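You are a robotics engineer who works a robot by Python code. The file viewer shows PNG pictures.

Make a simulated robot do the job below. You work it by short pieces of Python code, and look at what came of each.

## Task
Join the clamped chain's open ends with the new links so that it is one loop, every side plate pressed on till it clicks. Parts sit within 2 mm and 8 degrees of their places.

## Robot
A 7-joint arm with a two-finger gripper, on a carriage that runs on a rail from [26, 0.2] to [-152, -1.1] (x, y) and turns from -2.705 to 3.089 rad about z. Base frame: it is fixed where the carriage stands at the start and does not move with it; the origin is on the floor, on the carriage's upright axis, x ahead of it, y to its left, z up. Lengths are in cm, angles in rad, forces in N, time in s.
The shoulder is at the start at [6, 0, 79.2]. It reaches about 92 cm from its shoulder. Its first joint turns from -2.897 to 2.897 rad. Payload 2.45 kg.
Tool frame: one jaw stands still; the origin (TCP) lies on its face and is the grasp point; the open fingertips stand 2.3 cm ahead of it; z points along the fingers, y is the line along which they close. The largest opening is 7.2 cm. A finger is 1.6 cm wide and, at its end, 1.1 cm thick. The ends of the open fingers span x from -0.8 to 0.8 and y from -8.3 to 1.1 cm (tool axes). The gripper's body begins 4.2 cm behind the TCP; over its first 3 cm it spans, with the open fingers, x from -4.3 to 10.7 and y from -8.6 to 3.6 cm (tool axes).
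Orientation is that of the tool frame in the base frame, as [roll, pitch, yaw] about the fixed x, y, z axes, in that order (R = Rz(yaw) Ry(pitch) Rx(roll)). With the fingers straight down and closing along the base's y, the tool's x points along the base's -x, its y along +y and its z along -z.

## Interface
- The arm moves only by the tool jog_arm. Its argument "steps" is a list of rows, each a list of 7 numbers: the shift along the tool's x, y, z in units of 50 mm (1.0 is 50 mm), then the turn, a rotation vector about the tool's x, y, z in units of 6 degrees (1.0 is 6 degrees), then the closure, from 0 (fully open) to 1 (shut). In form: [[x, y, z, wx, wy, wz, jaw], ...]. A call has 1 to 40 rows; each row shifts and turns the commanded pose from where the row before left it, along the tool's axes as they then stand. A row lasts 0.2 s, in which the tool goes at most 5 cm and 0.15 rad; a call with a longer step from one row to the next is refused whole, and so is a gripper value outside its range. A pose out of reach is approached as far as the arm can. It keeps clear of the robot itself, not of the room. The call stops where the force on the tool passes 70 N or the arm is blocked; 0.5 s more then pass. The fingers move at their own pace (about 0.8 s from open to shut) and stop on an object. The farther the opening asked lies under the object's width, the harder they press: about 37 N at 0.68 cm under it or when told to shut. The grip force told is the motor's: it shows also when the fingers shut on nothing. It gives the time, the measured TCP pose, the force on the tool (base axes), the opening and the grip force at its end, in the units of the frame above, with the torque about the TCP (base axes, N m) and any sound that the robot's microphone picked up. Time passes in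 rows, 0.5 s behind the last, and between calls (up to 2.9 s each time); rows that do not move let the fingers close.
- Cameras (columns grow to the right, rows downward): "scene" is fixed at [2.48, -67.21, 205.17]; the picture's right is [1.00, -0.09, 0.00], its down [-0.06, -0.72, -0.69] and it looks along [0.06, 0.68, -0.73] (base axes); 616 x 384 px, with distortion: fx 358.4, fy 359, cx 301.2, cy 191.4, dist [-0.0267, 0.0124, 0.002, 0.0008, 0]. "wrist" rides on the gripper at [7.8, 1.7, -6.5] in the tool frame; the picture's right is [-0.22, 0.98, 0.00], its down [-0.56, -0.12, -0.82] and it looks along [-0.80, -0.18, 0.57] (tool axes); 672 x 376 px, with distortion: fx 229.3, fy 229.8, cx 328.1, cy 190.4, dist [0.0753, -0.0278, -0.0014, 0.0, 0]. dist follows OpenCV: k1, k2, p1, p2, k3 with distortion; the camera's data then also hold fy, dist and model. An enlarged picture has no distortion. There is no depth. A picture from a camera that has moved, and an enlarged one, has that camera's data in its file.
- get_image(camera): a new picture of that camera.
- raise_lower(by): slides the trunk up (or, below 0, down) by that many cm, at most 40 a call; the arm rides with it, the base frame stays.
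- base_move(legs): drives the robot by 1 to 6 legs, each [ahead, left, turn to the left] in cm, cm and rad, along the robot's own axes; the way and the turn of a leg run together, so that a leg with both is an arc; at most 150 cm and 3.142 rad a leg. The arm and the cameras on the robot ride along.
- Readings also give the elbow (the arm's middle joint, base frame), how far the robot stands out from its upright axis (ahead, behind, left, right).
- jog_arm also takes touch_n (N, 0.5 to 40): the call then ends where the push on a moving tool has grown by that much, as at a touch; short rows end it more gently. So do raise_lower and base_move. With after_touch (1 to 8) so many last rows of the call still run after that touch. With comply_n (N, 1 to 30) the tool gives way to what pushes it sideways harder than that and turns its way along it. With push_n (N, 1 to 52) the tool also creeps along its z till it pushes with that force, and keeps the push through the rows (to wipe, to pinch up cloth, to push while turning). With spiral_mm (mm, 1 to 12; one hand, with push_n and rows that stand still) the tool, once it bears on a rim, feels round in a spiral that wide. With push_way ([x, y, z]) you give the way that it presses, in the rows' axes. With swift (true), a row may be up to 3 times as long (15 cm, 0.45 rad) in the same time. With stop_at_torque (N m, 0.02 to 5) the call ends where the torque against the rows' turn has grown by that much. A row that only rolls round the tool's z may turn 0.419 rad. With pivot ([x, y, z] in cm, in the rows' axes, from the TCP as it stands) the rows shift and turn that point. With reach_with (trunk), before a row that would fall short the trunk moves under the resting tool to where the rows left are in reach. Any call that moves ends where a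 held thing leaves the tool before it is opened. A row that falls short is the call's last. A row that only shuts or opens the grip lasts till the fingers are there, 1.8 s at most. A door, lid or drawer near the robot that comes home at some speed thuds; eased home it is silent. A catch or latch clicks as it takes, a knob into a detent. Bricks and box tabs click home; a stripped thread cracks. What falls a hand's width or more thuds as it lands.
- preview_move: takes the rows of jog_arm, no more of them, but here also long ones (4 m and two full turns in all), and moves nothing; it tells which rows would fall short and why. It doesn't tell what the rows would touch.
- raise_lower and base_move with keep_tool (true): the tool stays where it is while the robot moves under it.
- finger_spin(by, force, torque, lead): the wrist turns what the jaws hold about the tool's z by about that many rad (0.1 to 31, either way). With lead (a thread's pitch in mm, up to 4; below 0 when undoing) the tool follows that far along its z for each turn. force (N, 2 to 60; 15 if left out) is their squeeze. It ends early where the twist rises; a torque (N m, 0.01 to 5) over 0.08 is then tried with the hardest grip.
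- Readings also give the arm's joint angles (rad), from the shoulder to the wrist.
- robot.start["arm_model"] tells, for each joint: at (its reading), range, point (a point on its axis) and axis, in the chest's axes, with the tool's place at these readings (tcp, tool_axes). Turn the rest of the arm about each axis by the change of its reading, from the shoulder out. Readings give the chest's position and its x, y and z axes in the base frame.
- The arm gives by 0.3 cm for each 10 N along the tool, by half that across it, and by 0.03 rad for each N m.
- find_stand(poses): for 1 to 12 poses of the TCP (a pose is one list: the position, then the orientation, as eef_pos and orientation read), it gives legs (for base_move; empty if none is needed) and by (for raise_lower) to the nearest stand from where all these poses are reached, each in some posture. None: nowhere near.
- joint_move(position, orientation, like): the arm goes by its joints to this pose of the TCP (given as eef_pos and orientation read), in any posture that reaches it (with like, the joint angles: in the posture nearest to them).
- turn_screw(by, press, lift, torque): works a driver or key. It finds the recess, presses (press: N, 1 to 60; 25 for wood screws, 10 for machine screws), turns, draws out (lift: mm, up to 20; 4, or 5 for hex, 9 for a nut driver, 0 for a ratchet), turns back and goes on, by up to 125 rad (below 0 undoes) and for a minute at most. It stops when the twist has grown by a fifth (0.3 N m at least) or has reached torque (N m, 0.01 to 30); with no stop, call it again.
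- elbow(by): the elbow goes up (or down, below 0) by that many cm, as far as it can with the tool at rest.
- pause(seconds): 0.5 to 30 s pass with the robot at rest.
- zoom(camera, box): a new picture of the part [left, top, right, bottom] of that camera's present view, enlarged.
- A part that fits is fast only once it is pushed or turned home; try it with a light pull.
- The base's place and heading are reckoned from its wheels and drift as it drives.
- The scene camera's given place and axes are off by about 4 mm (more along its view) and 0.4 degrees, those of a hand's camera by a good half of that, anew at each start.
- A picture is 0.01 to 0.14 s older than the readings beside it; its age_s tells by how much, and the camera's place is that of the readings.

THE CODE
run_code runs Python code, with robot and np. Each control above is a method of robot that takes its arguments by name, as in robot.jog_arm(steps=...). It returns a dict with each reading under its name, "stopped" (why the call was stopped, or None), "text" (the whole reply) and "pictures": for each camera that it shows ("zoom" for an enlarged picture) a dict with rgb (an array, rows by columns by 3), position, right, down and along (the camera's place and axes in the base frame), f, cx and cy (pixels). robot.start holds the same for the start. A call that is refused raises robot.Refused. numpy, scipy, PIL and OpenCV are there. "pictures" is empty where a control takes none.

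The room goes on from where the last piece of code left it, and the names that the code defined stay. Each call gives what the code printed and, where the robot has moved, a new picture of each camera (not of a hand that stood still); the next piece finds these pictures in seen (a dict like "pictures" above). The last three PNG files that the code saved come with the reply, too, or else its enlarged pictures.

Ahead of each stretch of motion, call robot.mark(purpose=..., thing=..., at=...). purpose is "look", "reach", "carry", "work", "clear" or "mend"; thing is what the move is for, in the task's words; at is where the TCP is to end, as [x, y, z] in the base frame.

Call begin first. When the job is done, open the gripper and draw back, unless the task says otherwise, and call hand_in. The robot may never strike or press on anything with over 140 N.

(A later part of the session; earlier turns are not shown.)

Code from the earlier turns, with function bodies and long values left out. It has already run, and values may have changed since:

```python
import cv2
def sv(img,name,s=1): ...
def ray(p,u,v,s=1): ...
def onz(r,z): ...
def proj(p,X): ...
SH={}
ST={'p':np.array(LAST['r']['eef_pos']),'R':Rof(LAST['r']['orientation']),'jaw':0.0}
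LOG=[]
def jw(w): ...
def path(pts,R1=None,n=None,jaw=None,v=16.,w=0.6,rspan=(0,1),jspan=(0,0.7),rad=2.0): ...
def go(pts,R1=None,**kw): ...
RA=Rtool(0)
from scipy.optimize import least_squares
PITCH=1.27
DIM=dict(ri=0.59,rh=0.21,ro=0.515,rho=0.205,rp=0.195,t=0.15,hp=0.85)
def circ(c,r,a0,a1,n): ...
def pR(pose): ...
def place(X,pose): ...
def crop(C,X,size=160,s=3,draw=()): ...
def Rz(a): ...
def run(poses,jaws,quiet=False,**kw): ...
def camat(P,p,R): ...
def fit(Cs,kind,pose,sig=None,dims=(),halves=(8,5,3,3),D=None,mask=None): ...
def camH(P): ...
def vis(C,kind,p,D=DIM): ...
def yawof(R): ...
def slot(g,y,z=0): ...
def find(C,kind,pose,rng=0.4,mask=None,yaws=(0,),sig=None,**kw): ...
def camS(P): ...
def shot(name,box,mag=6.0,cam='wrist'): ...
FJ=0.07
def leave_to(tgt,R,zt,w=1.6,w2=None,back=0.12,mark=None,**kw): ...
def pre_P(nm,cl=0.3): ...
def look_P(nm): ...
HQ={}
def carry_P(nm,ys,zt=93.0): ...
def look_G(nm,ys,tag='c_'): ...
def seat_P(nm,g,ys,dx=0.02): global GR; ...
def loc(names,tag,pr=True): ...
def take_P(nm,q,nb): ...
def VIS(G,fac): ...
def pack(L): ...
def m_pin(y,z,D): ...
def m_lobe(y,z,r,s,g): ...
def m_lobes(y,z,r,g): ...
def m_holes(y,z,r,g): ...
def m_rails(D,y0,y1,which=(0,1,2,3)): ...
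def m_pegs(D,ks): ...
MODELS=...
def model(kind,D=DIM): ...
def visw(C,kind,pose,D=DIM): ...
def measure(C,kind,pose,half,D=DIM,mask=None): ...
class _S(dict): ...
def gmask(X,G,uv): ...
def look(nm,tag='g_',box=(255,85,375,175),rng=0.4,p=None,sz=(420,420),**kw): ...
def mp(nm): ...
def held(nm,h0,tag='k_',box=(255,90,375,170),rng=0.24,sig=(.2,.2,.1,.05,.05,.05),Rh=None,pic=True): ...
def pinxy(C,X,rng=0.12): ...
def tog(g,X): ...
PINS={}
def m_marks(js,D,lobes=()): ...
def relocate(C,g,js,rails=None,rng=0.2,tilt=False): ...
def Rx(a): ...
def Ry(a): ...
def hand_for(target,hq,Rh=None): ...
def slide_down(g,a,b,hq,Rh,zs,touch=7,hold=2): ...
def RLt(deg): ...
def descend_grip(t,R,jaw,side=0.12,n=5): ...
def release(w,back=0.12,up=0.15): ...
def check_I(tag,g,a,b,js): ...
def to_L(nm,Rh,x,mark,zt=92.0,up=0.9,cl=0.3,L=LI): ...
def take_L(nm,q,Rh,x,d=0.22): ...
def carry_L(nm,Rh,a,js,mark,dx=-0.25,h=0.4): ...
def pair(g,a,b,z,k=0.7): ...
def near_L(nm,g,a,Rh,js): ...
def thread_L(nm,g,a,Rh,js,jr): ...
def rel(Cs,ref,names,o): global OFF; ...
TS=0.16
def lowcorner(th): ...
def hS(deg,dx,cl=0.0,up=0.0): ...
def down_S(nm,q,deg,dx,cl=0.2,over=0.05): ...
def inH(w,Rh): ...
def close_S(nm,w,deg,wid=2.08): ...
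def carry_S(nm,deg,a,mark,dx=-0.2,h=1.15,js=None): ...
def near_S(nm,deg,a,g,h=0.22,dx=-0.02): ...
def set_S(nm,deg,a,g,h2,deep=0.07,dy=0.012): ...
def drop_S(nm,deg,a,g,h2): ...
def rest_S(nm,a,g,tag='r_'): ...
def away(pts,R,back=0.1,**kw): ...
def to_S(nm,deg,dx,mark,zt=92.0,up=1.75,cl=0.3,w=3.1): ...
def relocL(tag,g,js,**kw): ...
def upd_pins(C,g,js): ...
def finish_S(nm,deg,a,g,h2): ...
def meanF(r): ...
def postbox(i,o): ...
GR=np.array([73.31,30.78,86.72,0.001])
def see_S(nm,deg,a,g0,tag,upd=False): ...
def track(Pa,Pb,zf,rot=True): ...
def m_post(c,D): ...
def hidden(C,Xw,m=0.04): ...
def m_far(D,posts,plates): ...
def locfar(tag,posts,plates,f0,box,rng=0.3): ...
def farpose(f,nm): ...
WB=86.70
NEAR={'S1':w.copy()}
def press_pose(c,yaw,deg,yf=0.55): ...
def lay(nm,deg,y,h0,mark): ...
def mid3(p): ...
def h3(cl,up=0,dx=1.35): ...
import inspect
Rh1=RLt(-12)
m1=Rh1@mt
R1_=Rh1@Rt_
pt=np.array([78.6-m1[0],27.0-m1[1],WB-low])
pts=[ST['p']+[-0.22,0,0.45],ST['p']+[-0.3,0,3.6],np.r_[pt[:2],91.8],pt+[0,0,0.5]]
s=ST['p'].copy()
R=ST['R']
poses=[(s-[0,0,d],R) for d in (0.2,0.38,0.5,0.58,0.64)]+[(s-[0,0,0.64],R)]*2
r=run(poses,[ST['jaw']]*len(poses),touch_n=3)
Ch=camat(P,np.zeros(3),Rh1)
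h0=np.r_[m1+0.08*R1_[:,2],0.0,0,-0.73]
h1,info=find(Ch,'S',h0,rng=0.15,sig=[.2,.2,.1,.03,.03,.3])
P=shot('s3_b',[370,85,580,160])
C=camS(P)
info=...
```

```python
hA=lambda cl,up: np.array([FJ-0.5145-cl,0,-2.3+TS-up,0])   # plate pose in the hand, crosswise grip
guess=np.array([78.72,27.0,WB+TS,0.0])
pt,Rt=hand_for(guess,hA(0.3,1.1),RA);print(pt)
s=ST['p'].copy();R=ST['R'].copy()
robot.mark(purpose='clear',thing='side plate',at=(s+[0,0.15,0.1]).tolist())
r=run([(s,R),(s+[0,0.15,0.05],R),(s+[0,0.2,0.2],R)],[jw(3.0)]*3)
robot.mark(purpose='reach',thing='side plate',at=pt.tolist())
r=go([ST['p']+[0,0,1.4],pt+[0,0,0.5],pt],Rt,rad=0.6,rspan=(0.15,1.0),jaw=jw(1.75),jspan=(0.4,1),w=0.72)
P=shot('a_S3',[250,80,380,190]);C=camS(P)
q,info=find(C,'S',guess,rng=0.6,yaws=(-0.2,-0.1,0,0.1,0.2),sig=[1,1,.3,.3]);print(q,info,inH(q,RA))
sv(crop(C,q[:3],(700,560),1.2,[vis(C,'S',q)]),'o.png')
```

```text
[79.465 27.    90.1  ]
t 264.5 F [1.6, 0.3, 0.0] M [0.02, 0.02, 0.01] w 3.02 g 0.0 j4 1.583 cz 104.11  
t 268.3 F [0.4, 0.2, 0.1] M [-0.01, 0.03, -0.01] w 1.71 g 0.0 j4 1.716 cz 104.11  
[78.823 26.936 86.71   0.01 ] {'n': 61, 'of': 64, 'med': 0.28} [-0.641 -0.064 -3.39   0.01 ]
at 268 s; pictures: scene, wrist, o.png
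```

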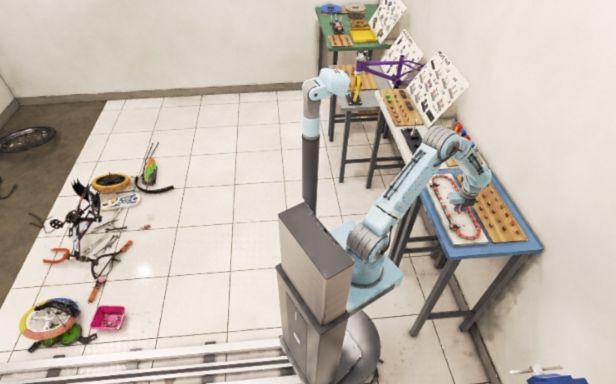

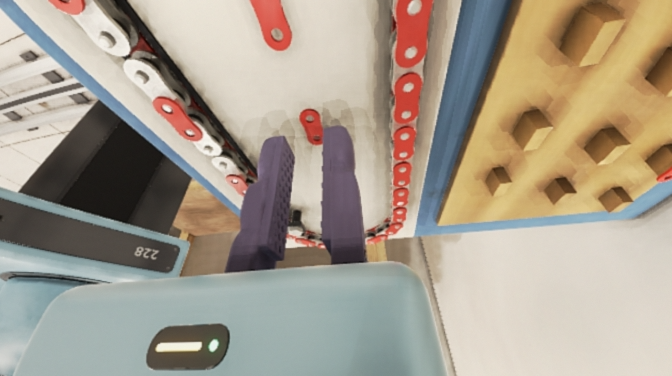

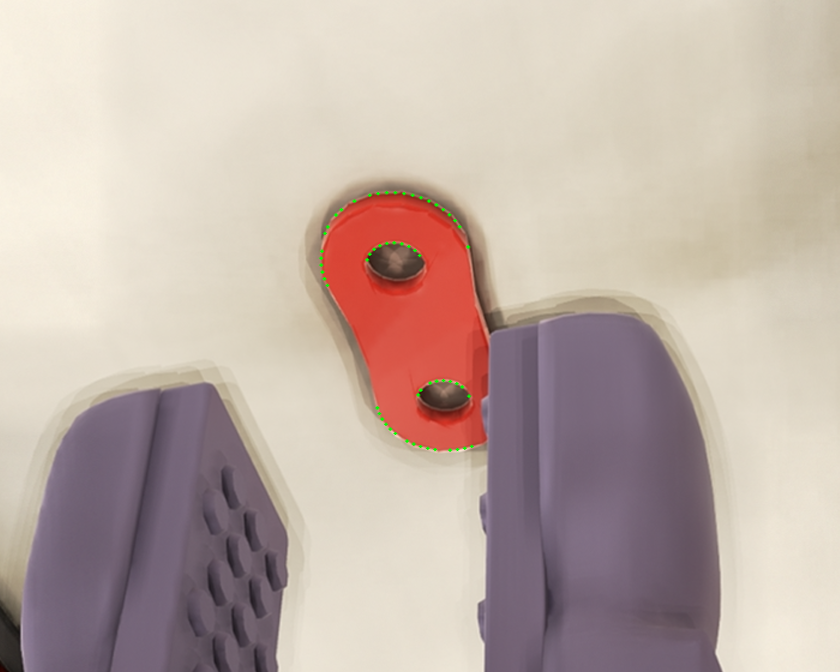

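```python
P2=shot('a_S3b',[220,0,332,62.6]);C2=camS(P2)
q2,info=find(C2,'S',NEAR['S2'][:4],rng=0.5,sig=[1,1,1,.3]);print(q2,info,q2-NEAR['S2'][:4])
for z in (86.65,86.71,86.78,86.85):
    g0=q.copy();g0[:3]=onz(C,proj(C,q[:3])[0],z) if False else C['position']+(q[:3]-C['position'])*(z-C['position'][2])/(q[2]-C['position'][2])
    qq,info=fit(C,'S',g0,sig=[1,1,1e-4,.3],halves=(4,3,3));print(z,qq,info)
sv(crop(C2,q2[:3],(600,360),1.2,[vis(C2,'S',q2)]),'o.png')
```

```text
[78.752 32.008 86.907 -0.015] {'n': 32, 'of': 36, 'med': 0.25} [0.163 0.048 0.089 0.001]
86.65 [78.805 26.89  86.65   0.009] {'n': 56, 'of': 59, 'med': 0.38}
86.71 [78.824 26.937 86.71   0.011] {'n': 55, 'of': 59, 'med': 0.3}
86.78 [78.846 26.991 86.78   0.012] {'n': 50, 'of': 50, 'med': 0.34}
86.85 [78.867 27.038 86.85   0.014] {'n': 44, 'of': 53, 'med': 0.51}
at 268 s; pictures: o.png
```

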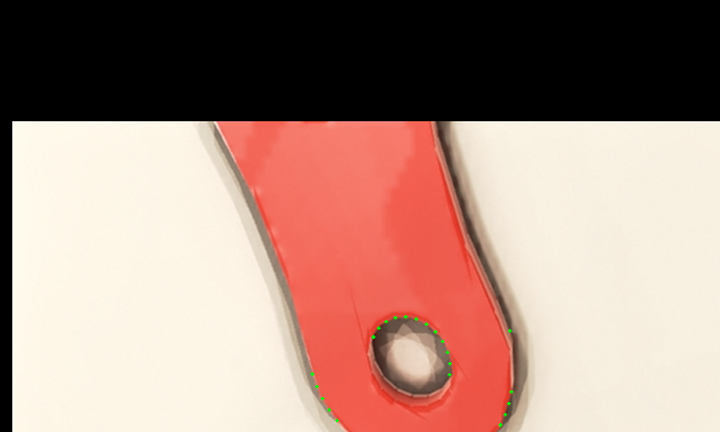

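```python
q=np.array([78.84,26.975,86.76,0.012])
pt,Rt=hand_for(q,hA(0.2,-0.03),RA);print(pt)
poses,jaws=path([pt],Rt,n=5);poses+=[poses[-1]]*3;jaws+=[jaws[-1]]*3
r=run(poses,jaws)
P=shot('a_S3c',[260,90,372,170]);C=camS(P)
q3,info=find(C,'S',q,rng=0.3,sig=[1,1,.3,.3]);print(q3,info,inH(q3,RA))
sv(crop(C,q3[:3],(600,460),1.3,[vis(C,'S',q3)]),'o.png')
```

```text
[79.484 26.983 88.87 ]
t 270.0 F [0.2, -0.4, 0.8] M [0.0, 0.03, 0.0] w 1.71 g 0.1 j4 1.719 cz 104.11  ['mean force: [0.17, 0.0, 0.69]']
[78.883 26.914 86.679  0.014] {'n': 53, 'of': 58, 'med': 0.32} [-0.602 -0.061 -2.191  0.002]
at 270 s; pictures: scene, wrist, o.png
```

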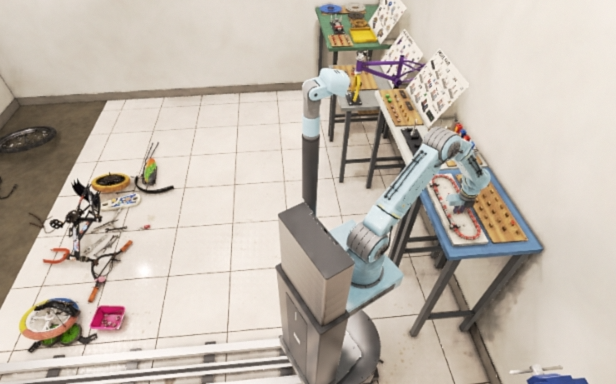

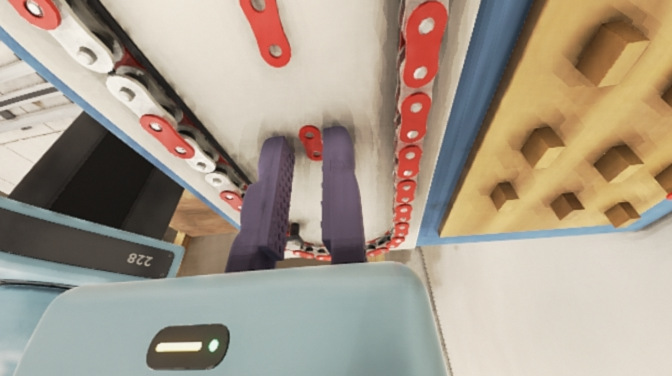

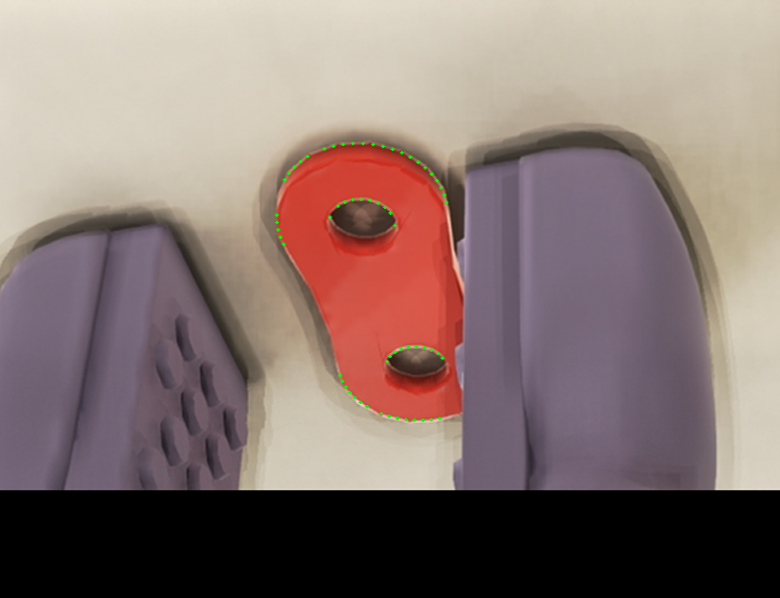

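```python
pt=ST['p']+[-0.13,-0.03,-0.01]
r=run([(pt,Rt),(pt,Rt),(pt,Rt),(pt,Rt)],[ST['jaw'],jw(0.9),1.0,1.0])
P=shot('a_S3d',[260,90,372,170]);Ch=camH(P)
h,info=find(Ch,'S',np.r_[hA(0,0.03),0,0],rng=0.2,sig=[.3,.3,.1,.1,.1,.1]);print(h,info)
sv(crop(Ch,h[:3],(600,460),1.3,[vis(Ch,'S',h)]),'o.png')
```

```text
t 271.3 F [0.7, -0.1, -0.5] M [0.0, 0.01, 0.0] w 0.94 g 34.4 j4 1.723 cz 104.11  ['mean force: [-0.16, -0.24, 0.48]']
[-0.472 -0.03  -2.201 -0.013  0.001 -0.013] {'n': 41, 'of': 44, 'med': 0.2}
at 271 s; pictures: scene, wrist, o.png
```

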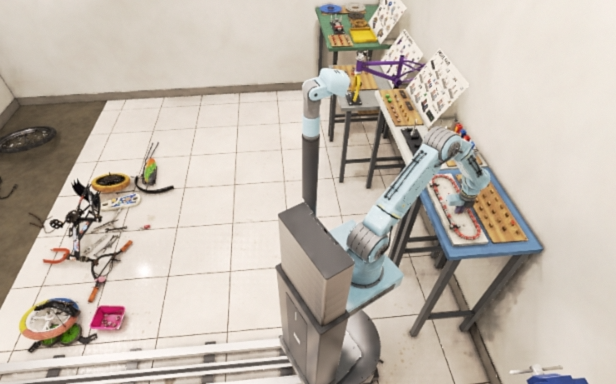

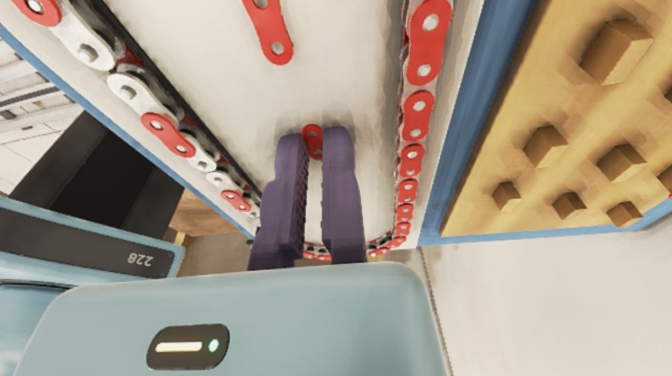

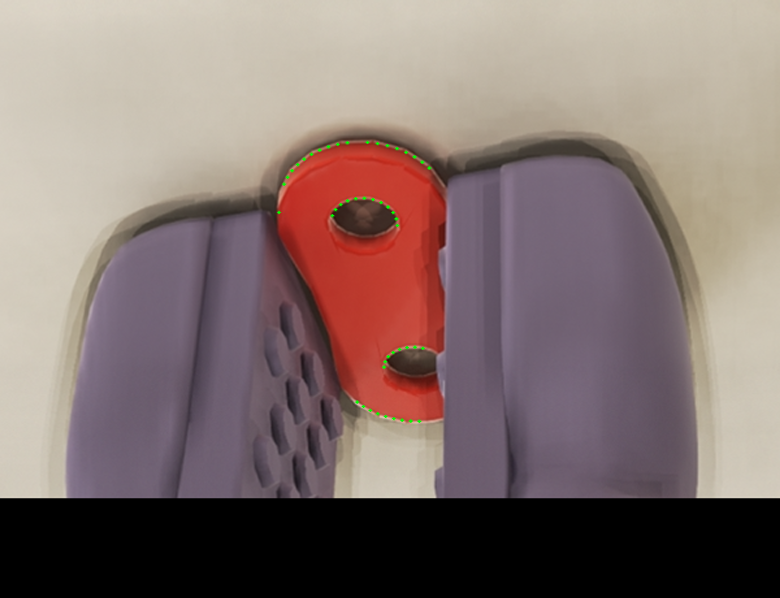

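```python
HQ['S3']=h[:4].copy()
g=GR.copy()
pt,Rt=hand_for(pair(g,-4,-3,1.21+TS+2.5),HQ['S3'],RA);print(pt)
robot.mark(purpose='carry',thing='side plate',at=hand_for(pair(g,-4,-3,1.08),HQ['S3'],RA)[0].tolist())
r=go([np.r_[ST['p'][:2],pt[2]+0.5],pt+[0,0,0.5],pt],Rt,rad=2.2)
P=shot('a_h3',[235,0,385,175]);C=camS(P);Ch=camH(P)
h,info=find(Ch,'S',np.r_[HQ['S3'],0,0],rng=0.15,sig=[.3,.3,.1,.1,.1,.1]);print('held',h,info)
g1,info=relocate(C,g,[-4,-3,0,1]);print(g1,info,g1-g)
MODELS['M']
sv(crop(C,slot(g1,-2.2,1.1)[:3],(800,1000),0.9,[vis(C,'M',g1),vis(Ch,'S',h) if False else (np.zeros((0,3)),(0,0,0))]),'o.png')
```

```text
[73.768 26.978 92.791]
t 273.1 F [0.5, -0.5, 0.4] M [-0.04, -0.01, 0.01] w 0.94 g 35.0 j4 1.897 cz 104.12  
held [-0.489 -0.068 -2.249 -0.006 -0.004  0.021] {'n': 43, 'of': 45, 'med': 0.25}
[73.447 30.755 86.569  0.009] {'n': 48, 'of': 51, 'med': 0.17} [ 0.137 -0.025 -0.151  0.008]
at 273 s; pictures: scene, wrist, o.png
```

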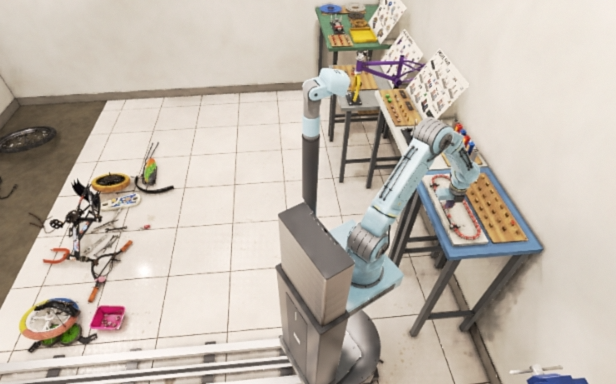

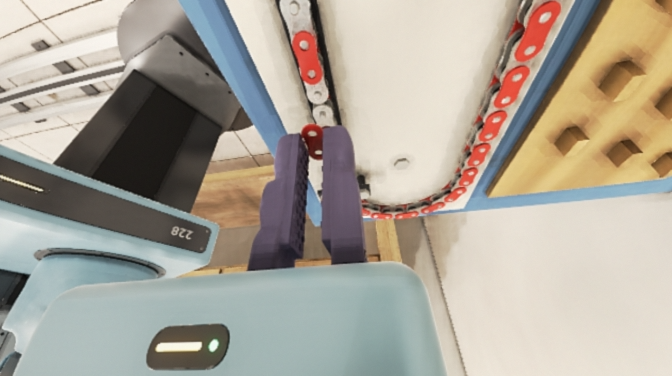

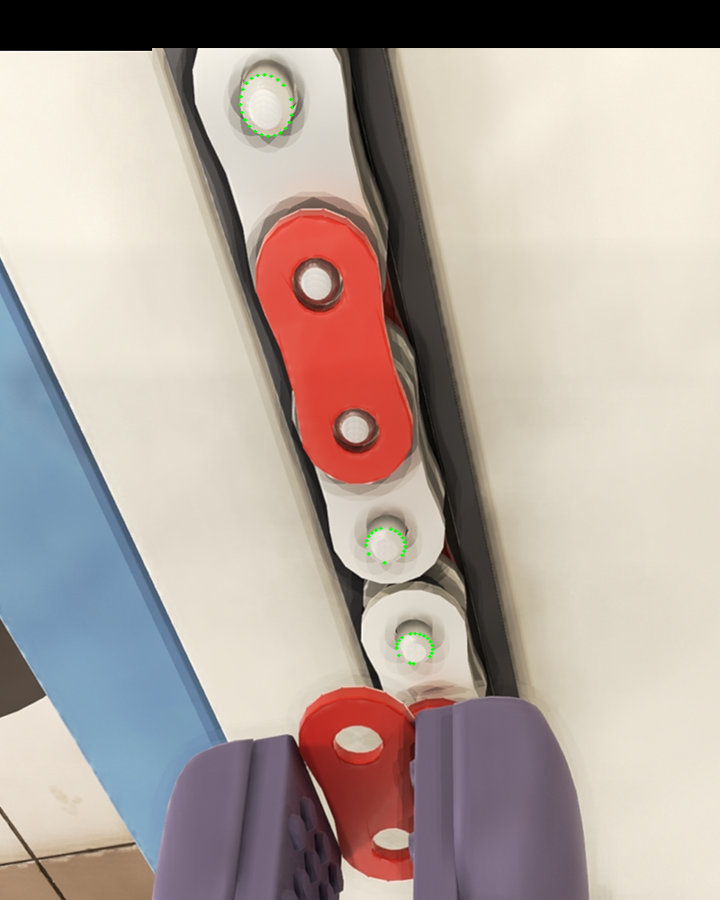

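```python
def restpl(C,g,a,b,z=1.25,sig=(1,1,1,.1,.004,.004)):
    p=np.r_[pair(g,a,b,z,1.0),0,0];return find(C,'S',p,rng=0.2,sig=sig)
qr,info=restpl(C,g1,-2,-1);print(qr,info,tog(g1,qr[:3]))
qr2,info=restpl(C,g1,-2,-1,sig=(1,1,1,.1,.1,.1));print(qr2,info,tog(g1,qr2[:3]))
for j in (-4,-3,0):
    X,info=pinxy(C,place(np.array([PINS[j]]),g1)[0]);print(j,tog(g1,X),PINS[j],info)
# pair spacing -> depth
def pairfit(C,g,a,b,sz=1.0):
    MODELS['Q']=lambda D:[x for s in(-1,1) for x in [(circ([0,s*PITCH/2,0],D['rp'],0,360,24),2),(circ([0,s*PITCH/2,D['ht']],D['rt'],0,360,20),5)]]
    return find(C,'Q',pair(g,a,b,1.12,1.0),rng=0.12,sig=[1,1,sz,.2])
qp,info=pairfit(C,g1,-4,-3);print(qp,info,tog(g1,qp[:3]))
g2,info=relocate(C,g1,[-4,-3,0],rails=(-4,1.5));print(g2,info)
for Cx in (camH(SH['a_S3d']),Ch):
    print(fit(Cx,'S',np.r_[HQ['S3'],0,0],sig=[.3,.3,.3,.1,.002,.002]))
sv(crop(C,slot(g1,-2.2,1.1)[:3],(600,800),1.2,[vis(C,'S',qr),vis(C,'Q',qp)]),'o.png')
```

```text
[73.508 29.453 87.805 -0.01   0.     0.   ] {'n': 56, 'of': 67, 'med': 0.42} [ 0.05  -1.303  1.236]
[73.504 29.442 87.772 -0.006 -0.011  0.02 ] {'n': 62, 'of': 72, 'med': 0.47} [ 0.046 -1.313  1.203]
-4 [-0.016 -4.47   1.12 ] [-0.02  -4.472  1.12 ] {'n': 18, 'of': 19, 'med': 0.14}
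-3 [-0.014 -3.203  1.12 ] [-0.016 -3.203  1.12 ] {'n': 17, 'of': 17, 'med': 0.12}
0 [0.03  0.581 1.12 ] [0.031 0.581 1.12 ] {'n': 20, 'of': 20, 'med': 0.12}
[73.461 26.902 87.664  0.007] {'n': 35, 'of': 35, 'med': 0.14} [-0.02  -3.853  1.095]
[73.445 30.755 86.568  0.01 ] {'n': 55, 'of': 58, 'med': 0.11}
(array([-0.48 , -0.053, -2.229, -0.011, -0.   , -0.   ]), {'n': 43, 'of': 45, 'med': 0.25})
(array([-0.476, -0.035, -2.21 , -0.012, -0.   ,  0.   ]), {'n': 43, 'of': 48, 'med': 0.28})
at 273 s; pictures: o.png
```

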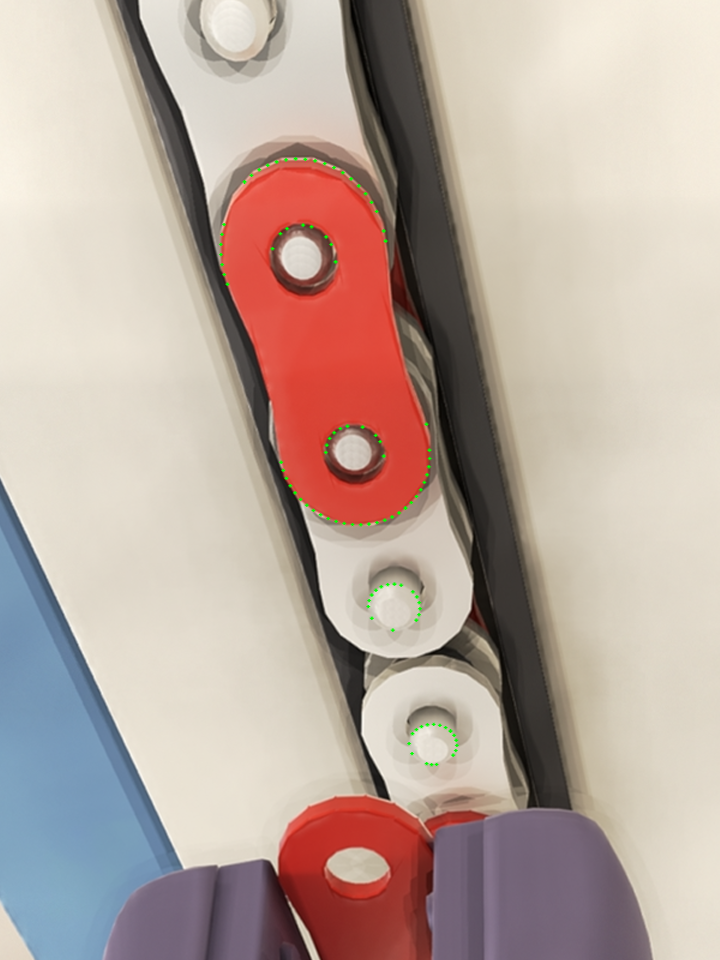

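```python
def m_at(kind,pl,D):
    R=pR(pl);return [((X@R.T+pl[:3],N@R.T),gp) for (X,N),gp in MODELS[kind](D)]
REST={}
def store_rest(C,g,a,z=1.25):
    q,info=restpl(C,g,a,a+1,z,sig=(1,1,.01,.1,.02,.02));REST[a]=np.r_[tog(g,q[:3]),q[3]-g[3],q[4:]];print('rest',a,REST[a],info)
def reloc2(C,g,js,rs,rng=0.15,sz=1):
    MODELS['N']=lambda D:m_marks(js,D)+[e for a in rs for e in m_at('S',REST[a],D)]
    return find(C,'N',g,rng=rng,mask=gmask,sig=[1,1,sz,0.002])
store_rest(C,g1,-2)
print(reloc2(C,g1,[0],[-2]),g1)
HQ['S3']=np.array([-0.473,-0.025,-2.195,-0.01])
pt,Rt=hand_for(pair(g1,-4,-3,1.21+TS+0.15),HQ['S3'],RA);print(pt)
r=go([pt],Rt,n=5)
P=shot('a_n3',[235,0,385,175]);C=camS(P);Ch=camH(P)
g2,info=reloc2(C,g1,[0],[-2]);print(g2,info,g2-g1)
print('needed',hand_for(pair(g2,-4,-3,1.21+TS+0.15),HQ['S3'],RA)[0]-ST['p'])
MODELS['M']=lambda D:m_marks([-4,-3],D)
sv(crop(C,slot(g2,-2.2,1.1)[:3],(700,1000),1.0,[vis(C,'N',g2),(place(model('M')[0],g2),(0,0,255))]),'o.png')
```

```text
rest -2 [ 0.053 -1.293  1.249 -0.02  -0.003  0.005] {'n': 58, 'of': 68, 'med': 0.49}
(array([73.446, 30.756, 86.57 ,  0.01 ]), {'n': 76, 'of': 89, 'med': 0.29}) [73.447 30.755 86.569  0.009]
[73.935 26.951 90.284]
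t 274.4 F [-0.3, -0.8, -0.5] M [0.01, 0.01, 0.01] w 0.94 g 34.7 j4 1.902 cz 104.12  
[73.499 30.724 86.485  0.009] {'n': 72, 'of': 83, 'med': 0.38} [ 0.053 -0.031 -0.085 -0.   ]
needed [ 0.052 -0.031 -0.085]
at 274 s; pictures: scene, wrist, o.png
```

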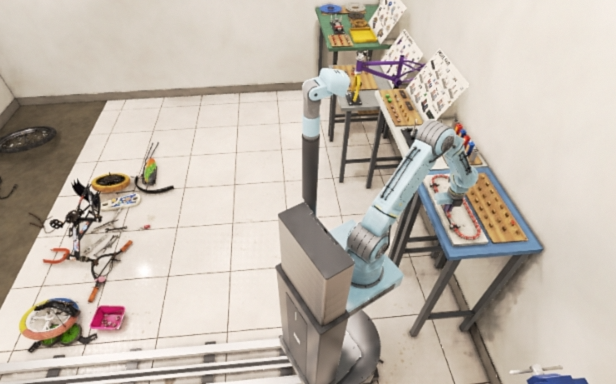

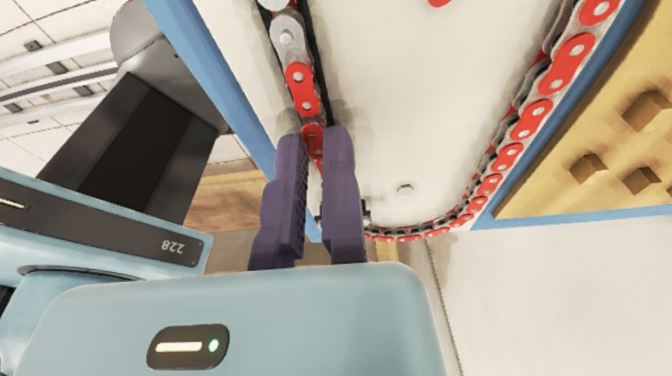

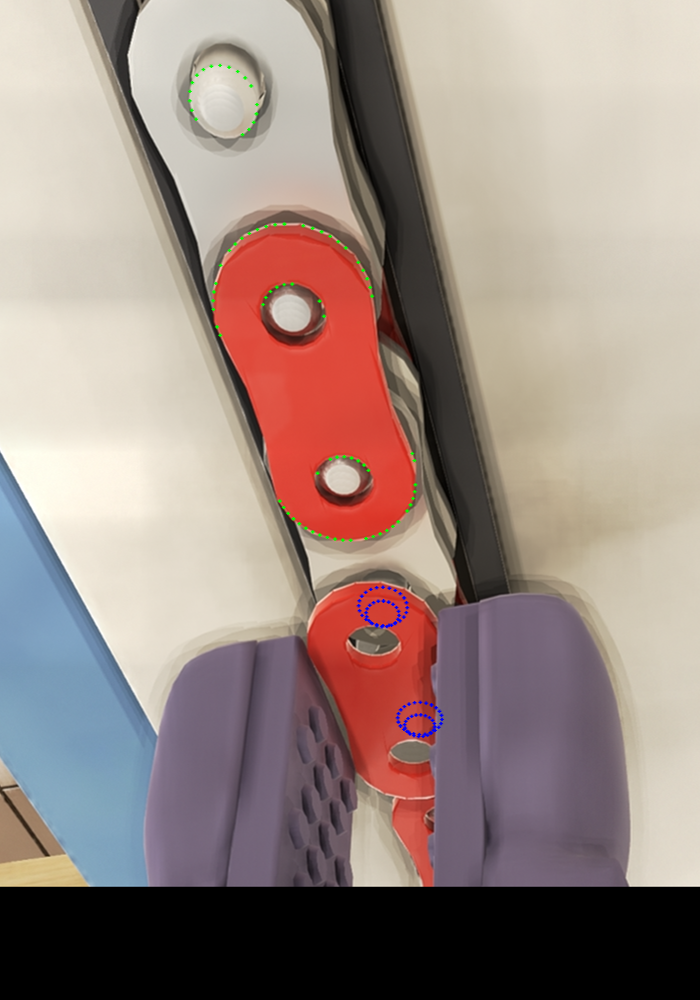

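```python
MODELS['T']=lambda D:[(circ([0,0,0],D['rt'],0,360,24),5)]
TIP={}
def store_tip(C,g,j,show=False):
    X0=place(np.array([PINS[j]+[0,0,0.088]]),g)[0]
    q,info=find(C,'T',np.r_[X0,0],rng=0.08,sig=[1,1,1e-4,1e-4]);TIP[j]=tog(g,q[:3]);print('tip',j,TIP[j],info);return q
Ch3=camS(SH['a_h3'])
qs=[store_tip(Ch3,g1,j) for j in(-2,-1,0)]
print(np.linalg.norm(TIP[-2]-TIP[-1]))
def reloc3(C,g,js,ts,rs=(),rng=0.12,sz=1):
    MODELS['N']=lambda D:m_marks(js,D)+[(circ(TIP[j],D['rt'],0,360,24),5) for j in ts]+[e for a in rs for e in m_at('S',REST[a],D)]
    return find(C,'N',g,rng=rng,mask=gmask,sig=[1,1,sz,0.002])
g3,info=reloc3(C,g2,[0],[-1,-2]);print(g3,info,g3-g1)
a=crop(C,slot(g2,-1.2,1.1)[:3],(300,600),1.5,[vis(C,'N',g3)])
b=crop(Ch3,slot(g1,-1.2,1.1)[:3],(300,600),1.5,[vis(Ch3,'T',q) for q in qs])
sv(np.hstack([a,b]),'o.png')
```

```text
tip -2 [ 0.018 -1.953  1.208] {'n': 0, 'of': 0, 'med': None}
tip -1 [ 0.04  -0.686  1.208] {'n': 0, 'of': 0, 'med': None}
tip 0 [0.031 0.581 1.208] {'n': 0, 'of': 0, 'med': None}
1.2668662127348387
[73.49  30.711 86.447  0.009] {'n': 21, 'of': 21, 'med': 0.27} [ 0.044 -0.044 -0.122 -0.   ]
at 274 s; pictures: o.png
```

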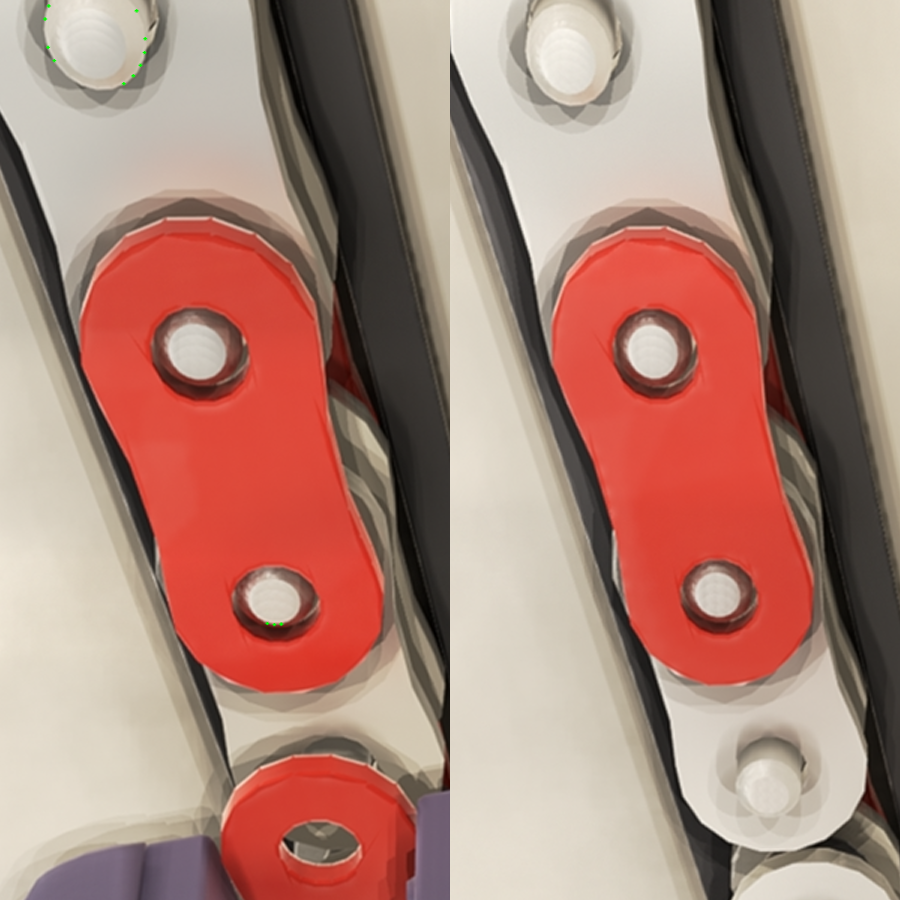

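```python
def blob(C,X,rad=0.2):
    u=proj(C,X)[0];rp=np.linalg.norm(proj(C,X+[rad,0,0])[0]-u);R_=int(rp*1.3)+2
    u0=np.round(u).astype(int);win=C['rgb'][u0[1]-R_:u0[1]+R_+1,u0[0]-R_:u0[0]+R_+1].astype(float)
    if win.shape[0]!=2*R_+1 or win.shape[1]!=2*R_+1: return None
    v=cv2.GaussianBlur(win[...,1:].mean(2),(0,0),0.7);top=np.median(v[R_-3:R_+4,R_-3:R_+4]);lo=np.percentile(v,20)
    m=(v>lo+0.72*(top-lo)).astype(np.uint8);m=cv2.morphologyEx(m,cv2.MORPH_OPEN,np.ones((5,5),np.uint8))
    n,lab,st,cen=cv2.connectedComponentsWithStats(m);k=lab[R_,R_]
    if k==0: return None
    return cen[k]+u0-R_
def store_tip(C,g,j):
    X0=place(np.array([PINS[j]+[0,0,0.088]]),g)[0];u=blob(C,X0)
    d=ray(C,u);d=np.array(d).reshape(-1)[-3:];X=C['position']+d*(X0[2]-C['position'][2])/d[2]
    TIP[j]=tog(g,X);print('tip',j,TIP[j],PINS[j]);return X
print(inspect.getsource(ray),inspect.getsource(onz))
for j in(-2,-1): store_tip(Ch3,g1,j)
print(np.linalg.norm(TIP[-2]-TIP[-1]))
def reloc4(C,g,js,ts,sz=0.3):
    U=[];Xs=[]
    for j in js:
        X,info=pinxy(C,place(np.array([PINS[j]]),g)[0]);U.append(proj(C,X)[0]);Xs.append(PINS[j])
    for j in ts:
        u=blob(C,place(np.array([TIP[j]]),g)[0])
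        if u is not None: U.append(u);Xs.append(TIP[j])
    U=np.array(U);Xs=np.array(Xs)
    s=least_squares(lambda x:np.r_[(proj(C,place(Xs,x))-U).ravel()/0.5,(x[2]-g[2])/sz,(x[3]-g[3])/0.002],g[:4])
    return s.x,np.round(s.fun[:-2]*0.5,2)
g3,res=reloc4(C,g2,[0],[-1,-2]);print(g3,res,g3-g1)
```

```text
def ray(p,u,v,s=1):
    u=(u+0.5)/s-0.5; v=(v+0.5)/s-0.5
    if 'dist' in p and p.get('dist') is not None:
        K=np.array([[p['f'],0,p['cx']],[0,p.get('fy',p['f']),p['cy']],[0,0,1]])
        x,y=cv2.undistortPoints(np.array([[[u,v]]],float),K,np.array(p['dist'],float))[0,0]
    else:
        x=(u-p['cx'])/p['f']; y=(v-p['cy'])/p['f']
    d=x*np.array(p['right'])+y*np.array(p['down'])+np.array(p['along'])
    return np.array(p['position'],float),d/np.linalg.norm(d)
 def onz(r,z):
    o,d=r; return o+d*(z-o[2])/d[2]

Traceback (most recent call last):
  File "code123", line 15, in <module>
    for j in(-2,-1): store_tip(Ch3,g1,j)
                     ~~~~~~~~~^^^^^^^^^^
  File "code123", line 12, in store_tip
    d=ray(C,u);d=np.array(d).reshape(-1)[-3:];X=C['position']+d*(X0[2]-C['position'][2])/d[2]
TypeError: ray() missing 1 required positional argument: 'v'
at 274 s; pictures: none, as the robot has not moved
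```

```python
def store_tip(C,g,j):
    X0=place(np.array([PINS[j]+[0,0,0.088]]),g)[0];u=blob(C,X0)
    X=onz(ray(C,u[0],u[1]),X0[2]);TIP[j]=tog(g,X);print('tip',j,TIP[j],PINS[j]);return X
for j in(-2,-1): store_tip(Ch3,g1,j)
print(np.linalg.norm(TIP[-2]-TIP[-1]))
def reloc4(C,g,js,ts,sz=0.3):
    U=[];Xs=[]
    for j in js:
        X,info=pinxy(C,place(np.array([PINS[j]]),g)[0]);U.append(proj(C,X)[0]);Xs.append(PINS[j])
    for j in ts:
        u=blob(C,place(np.array([TIP[j]]),g)[0])
        if u is not None: U.append(u);Xs.append(TIP[j])
    U=np.array(U);Xs=np.array(Xs)
    s=least_squares(lambda x:np.r_[(proj(C,place(Xs,x))-U).ravel()/0.5,(x[2]-g[2])/sz,(x[3]-g[3])/0.002],g[:4])
    return s.x,np.round(s.fun[:-2]*0.5,2)
g3,res=reloc4(C,g2,[0],[-1,-2]);print(g3,res,g3-g1)
```

```text
tip -2 [ 0.022 -1.935  1.208] [ 0.018 -1.953  1.12 ]
tip -1 [ 0.043 -0.664  1.208] [ 0.04  -0.686  1.12 ]
1.270269204796282
[73.497 30.721 86.476  0.008] [-0.02  0.11 -0.15 -0.21  0.2   0.1 ] [ 0.05  -0.035 -0.093 -0.001]
at 274 s; pictures: none, as the robot has not moved
```

```python
g3=np.array([73.497,30.732,86.48,0.0085])
zs=[1.5,1.42,1.33,1.26,1.22]
poses=[hand_for(pair(g3,-4,-3,z),HQ['S3'],RA) for z in zs];poses+=[poses[-1]]*3
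r=run(poses,[1.0]*len(poses))
P=shot('a_t3',[235,0,385,175]);C=camS(P);Ch=camH(P)
g4,res=reloc4(C,g3,[0],[-1,-2]);print(g4,res,g4-g3)
h,info=find(Ch,'S',np.r_[HQ['S3'],0,0],rng=0.15,sig=[.3,.3,.02,.1,.1,.1]);print('held',h,info)
sv(crop(Ch,h[:3],(300,330),2.6),'o.png')
```

```text
t 276.1 F [0.3, -0.3, 1.9] M [-0.01, 0.01, -0.01] w 0.94 g 34.9 j4 1.904 cz 104.12  ['mean force: [0.28, 0.23, 2.14]']
[73.489 30.682 86.509  0.007] [-0.13 -0.03 -0.11  0.21  0.28 -0.2 ] [-0.008 -0.05   0.029 -0.001]
held [-0.475 -0.022 -2.197 -0.012  0.006  0.014] {'n': 39, 'of': 42, 'med': 0.23}
at 276 s; pictures: scene, wrist, o.png
```

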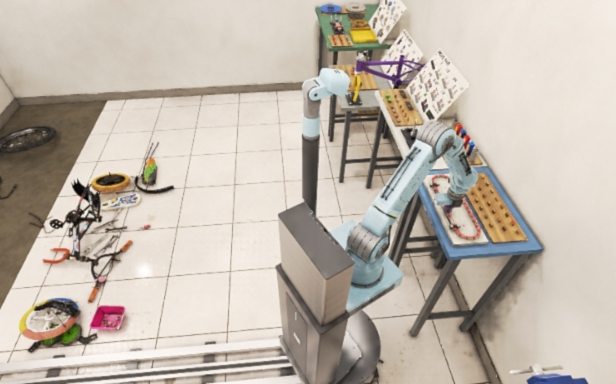

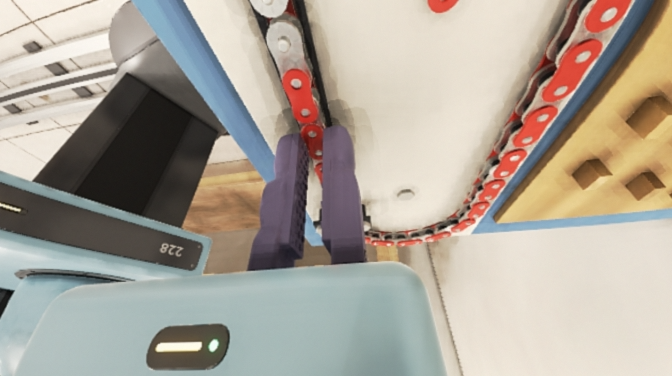

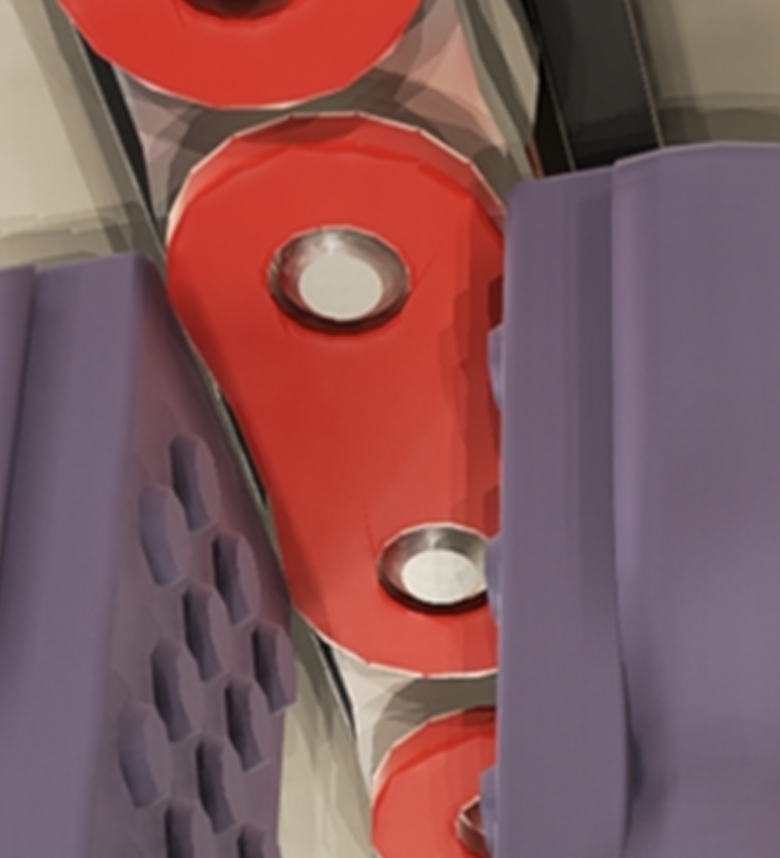

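```python
s=ST['p'].copy();R=ST['R'].copy();S0=s.copy()
robot.mark(purpose='work',thing='side plate',at=(s-[0,0,0.15]).tolist())
poses=[(s-[0,0,d],R) for d in (0.12,0.27,0.42,0.57,0.7)];poses+=[poses[-1]]*2
r=run(poses,[1.0]*len(poses))
P=shot('a_p3',[235,0,385,175]);C=camS(P);Ch=camH(P)
g5,res=reloc4(C,g4+[0,0,0.55,0],[0],[-1,-2]);print(g5,res,g5-g4)
h,info=find(Ch,'S',np.r_[HQ['S3'],0,0],rng=0.15,sig=[.02,.02,.3,.1,.1,.1]);print('held',h,info)
sv(crop(Ch,h[:3],(300,330),2.6),'o.png')
```

```text
t 277.6 F [-0.8, -1.2, 16.0] M [-0.02, 0.09, -0.01] w 0.94 g 34.6 j4 1.902 cz 104.15  ['mean force: [-0.85, -0.62, 15.87]', 'heard: snap']
[73.269 30.272 86.327  0.037] [ 4.24 -5.93 -0.33 10.82 -4.93 -4.65] [-0.22  -0.41  -0.181  0.03 ]
held [-0.478 -0.039 -2.216 -0.012  0.002  0.008] {'n': 38, 'of': 41, 'med': 0.38}
at 278 s; pictures: scene, wrist, o.png
```

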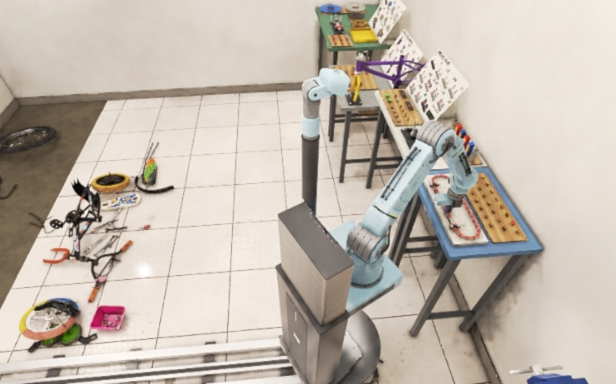

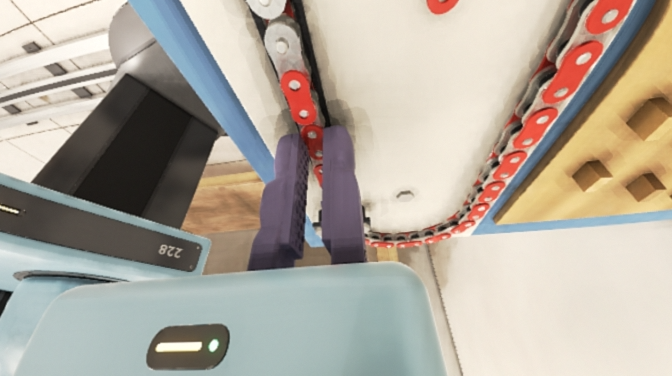

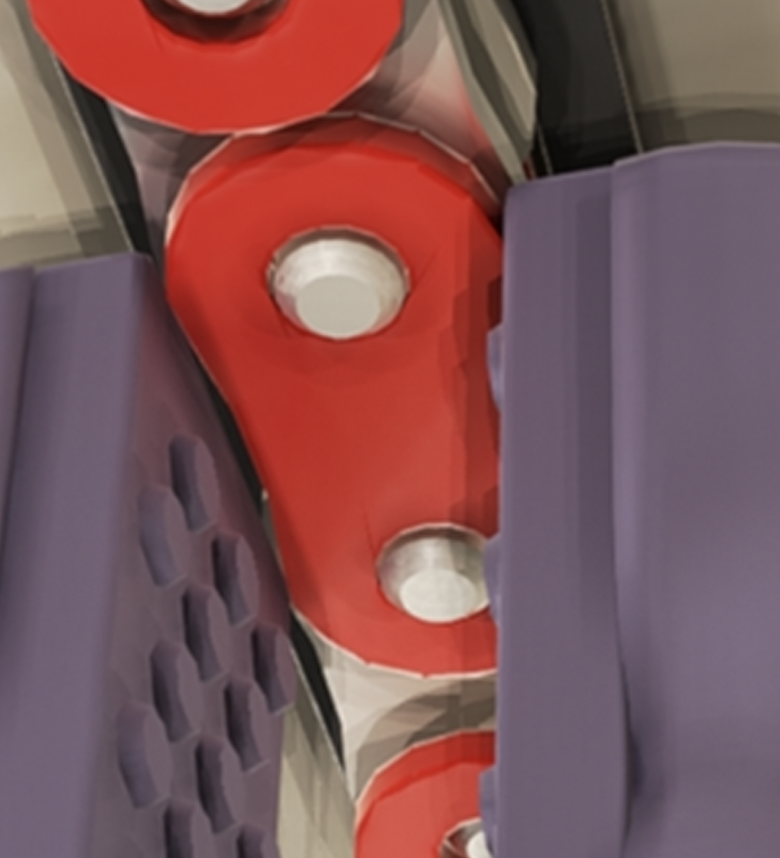

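```python
g5,res=reloc4(C,g4-[0,0,0.55,0],[0],[-1,-2]);print(g5,res,g5-g4)
hw=np.r_[ST['p']+Rz(yawof(ST['R'])-yawof(RA))@HQ['S3'][:3]]
print('plate in groove',tog(g5,hw))
def tipheight(Ch,h):
    out=[]
    for sgn in(1,-1):
        c=place(np.array([[0,sgn*PITCH/2,0]]),h)[0];best=None
        img=cv2.GaussianBlur(Ch['rgb'].astype(np.float32),(0,0),0.6)
        out.append(c)
    return out
hh=np.r_[HQ['S3'],0,0];hh,info=fit(Ch,'S',hh,sig=[.3,.3,.005,.1,.1,.1]);print(hh,info)
dr=[]
for sgn in(1,-1):
    for dz,col in((0.127,(0,0,255)),):
        dr.append((place(circ([0,sgn*PITCH/2,dz],DIM['rt'],0,360,24)[0],hh),col))
    dr.append((place(circ([0,sgn*PITCH/2,0],DIM['rho'],0,360,24)[0],hh),(0,255,0)))
sv(crop(Ch,hh[:3],(180,220),4.5,dr),'o.png')
```

```text
[73.43  30.681 85.889  0.008] [ 0.14 -0.35 -0.16  0.82  0.   -0.48] [-0.059 -0.001 -0.62   0.001]
plate in groove [ 0.052 -3.787  1.111]
[-0.471 -0.024 -2.195 -0.019  0.002 -0.013] {'n': 38, 'of': 41, 'med': 0.32}
at 278 s; pictures: o.png
```

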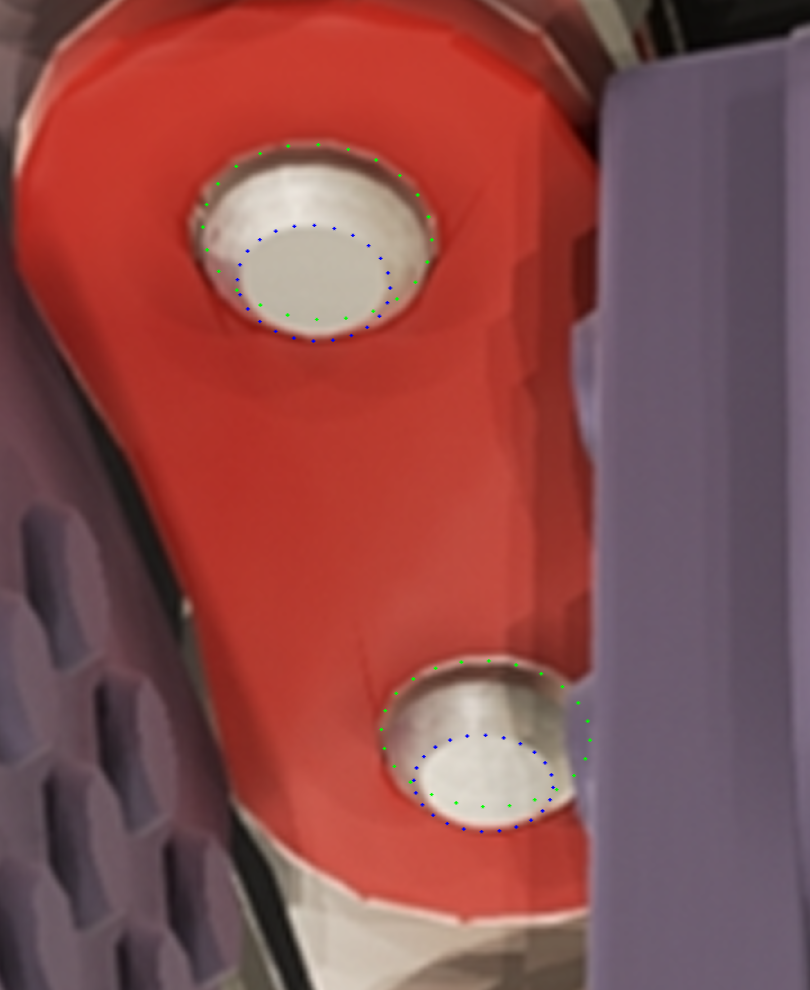

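```python
SEATED={-4}
gA=np.array([73.49,30.70,86.50,0.008])
HS=np.array([-0.29,0,-2.3,-0.01]);GAP=0.62
def to_straddle(g,a,z=1.5,unload=0.55,wopen=1.5):
    s=ST['p'].copy();R=ST['R'].copy();j0=ST['jaw']
    p0=s+[0,0,unload]
    pt,Rt=hand_for(pair(g,a,a+1,z,0.5),HS,RA)
    robot.mark(purpose='clear',thing='side plate',at=(p0+[0.08,0,0.7]).tolist())
    run([(s+[0,0,unload*0.55],R),(p0,R),(p0,R),(p0+[0.08,0,0.05],R),(p0+[0.1,0,0.45],R)],[j0,j0,jw(wopen),jw(wopen),jw(wopen)])
    robot.mark(purpose='reach',thing='side plate',at=pt.tolist())
    zt=pt[2]+0.45
    return go([np.r_[ST['p'][:2],zt],np.r_[pt[:2],zt],pt],Rt,rad=0.5,jaw=jw(GAP),jspan=(0.25,1),n=6)
r=to_straddle(gA,-2)
P=shot('a_s-2',[235,0,385,175]);C=camS(P);Ch=camH(P)
g6,res=reloc4(C,gA,[0,1],[]);print(g6,res,g6-gA)
MODELS['M']=lambda D:m_marks([-2,-1,0,1],D)
sv(crop(C,slot(g6,0.4,1.1)[:3],(700,1000),1.0,[(place(model('M')[0],g6),(0,0,255))]),'o.png')
```

```text
t 279.3 F [0.0, 0.0, 0.1] M [0.0, 0.01, 0.03] w 1.45 g 0.0 j4 1.901 cz 104.17  
t 280.9 F [-0.4, -0.1, -1.0] M [0.02, 0.04, -0.01] w 0.71 g 0.1 j4 1.862 cz 104.17  
[73.462 30.743 86.577  0.007] [ 0.26 -0.1  -0.24  0.09] [-0.028  0.043  0.077 -0.001]
at 281 s; pictures: scene, wrist, o.png
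```

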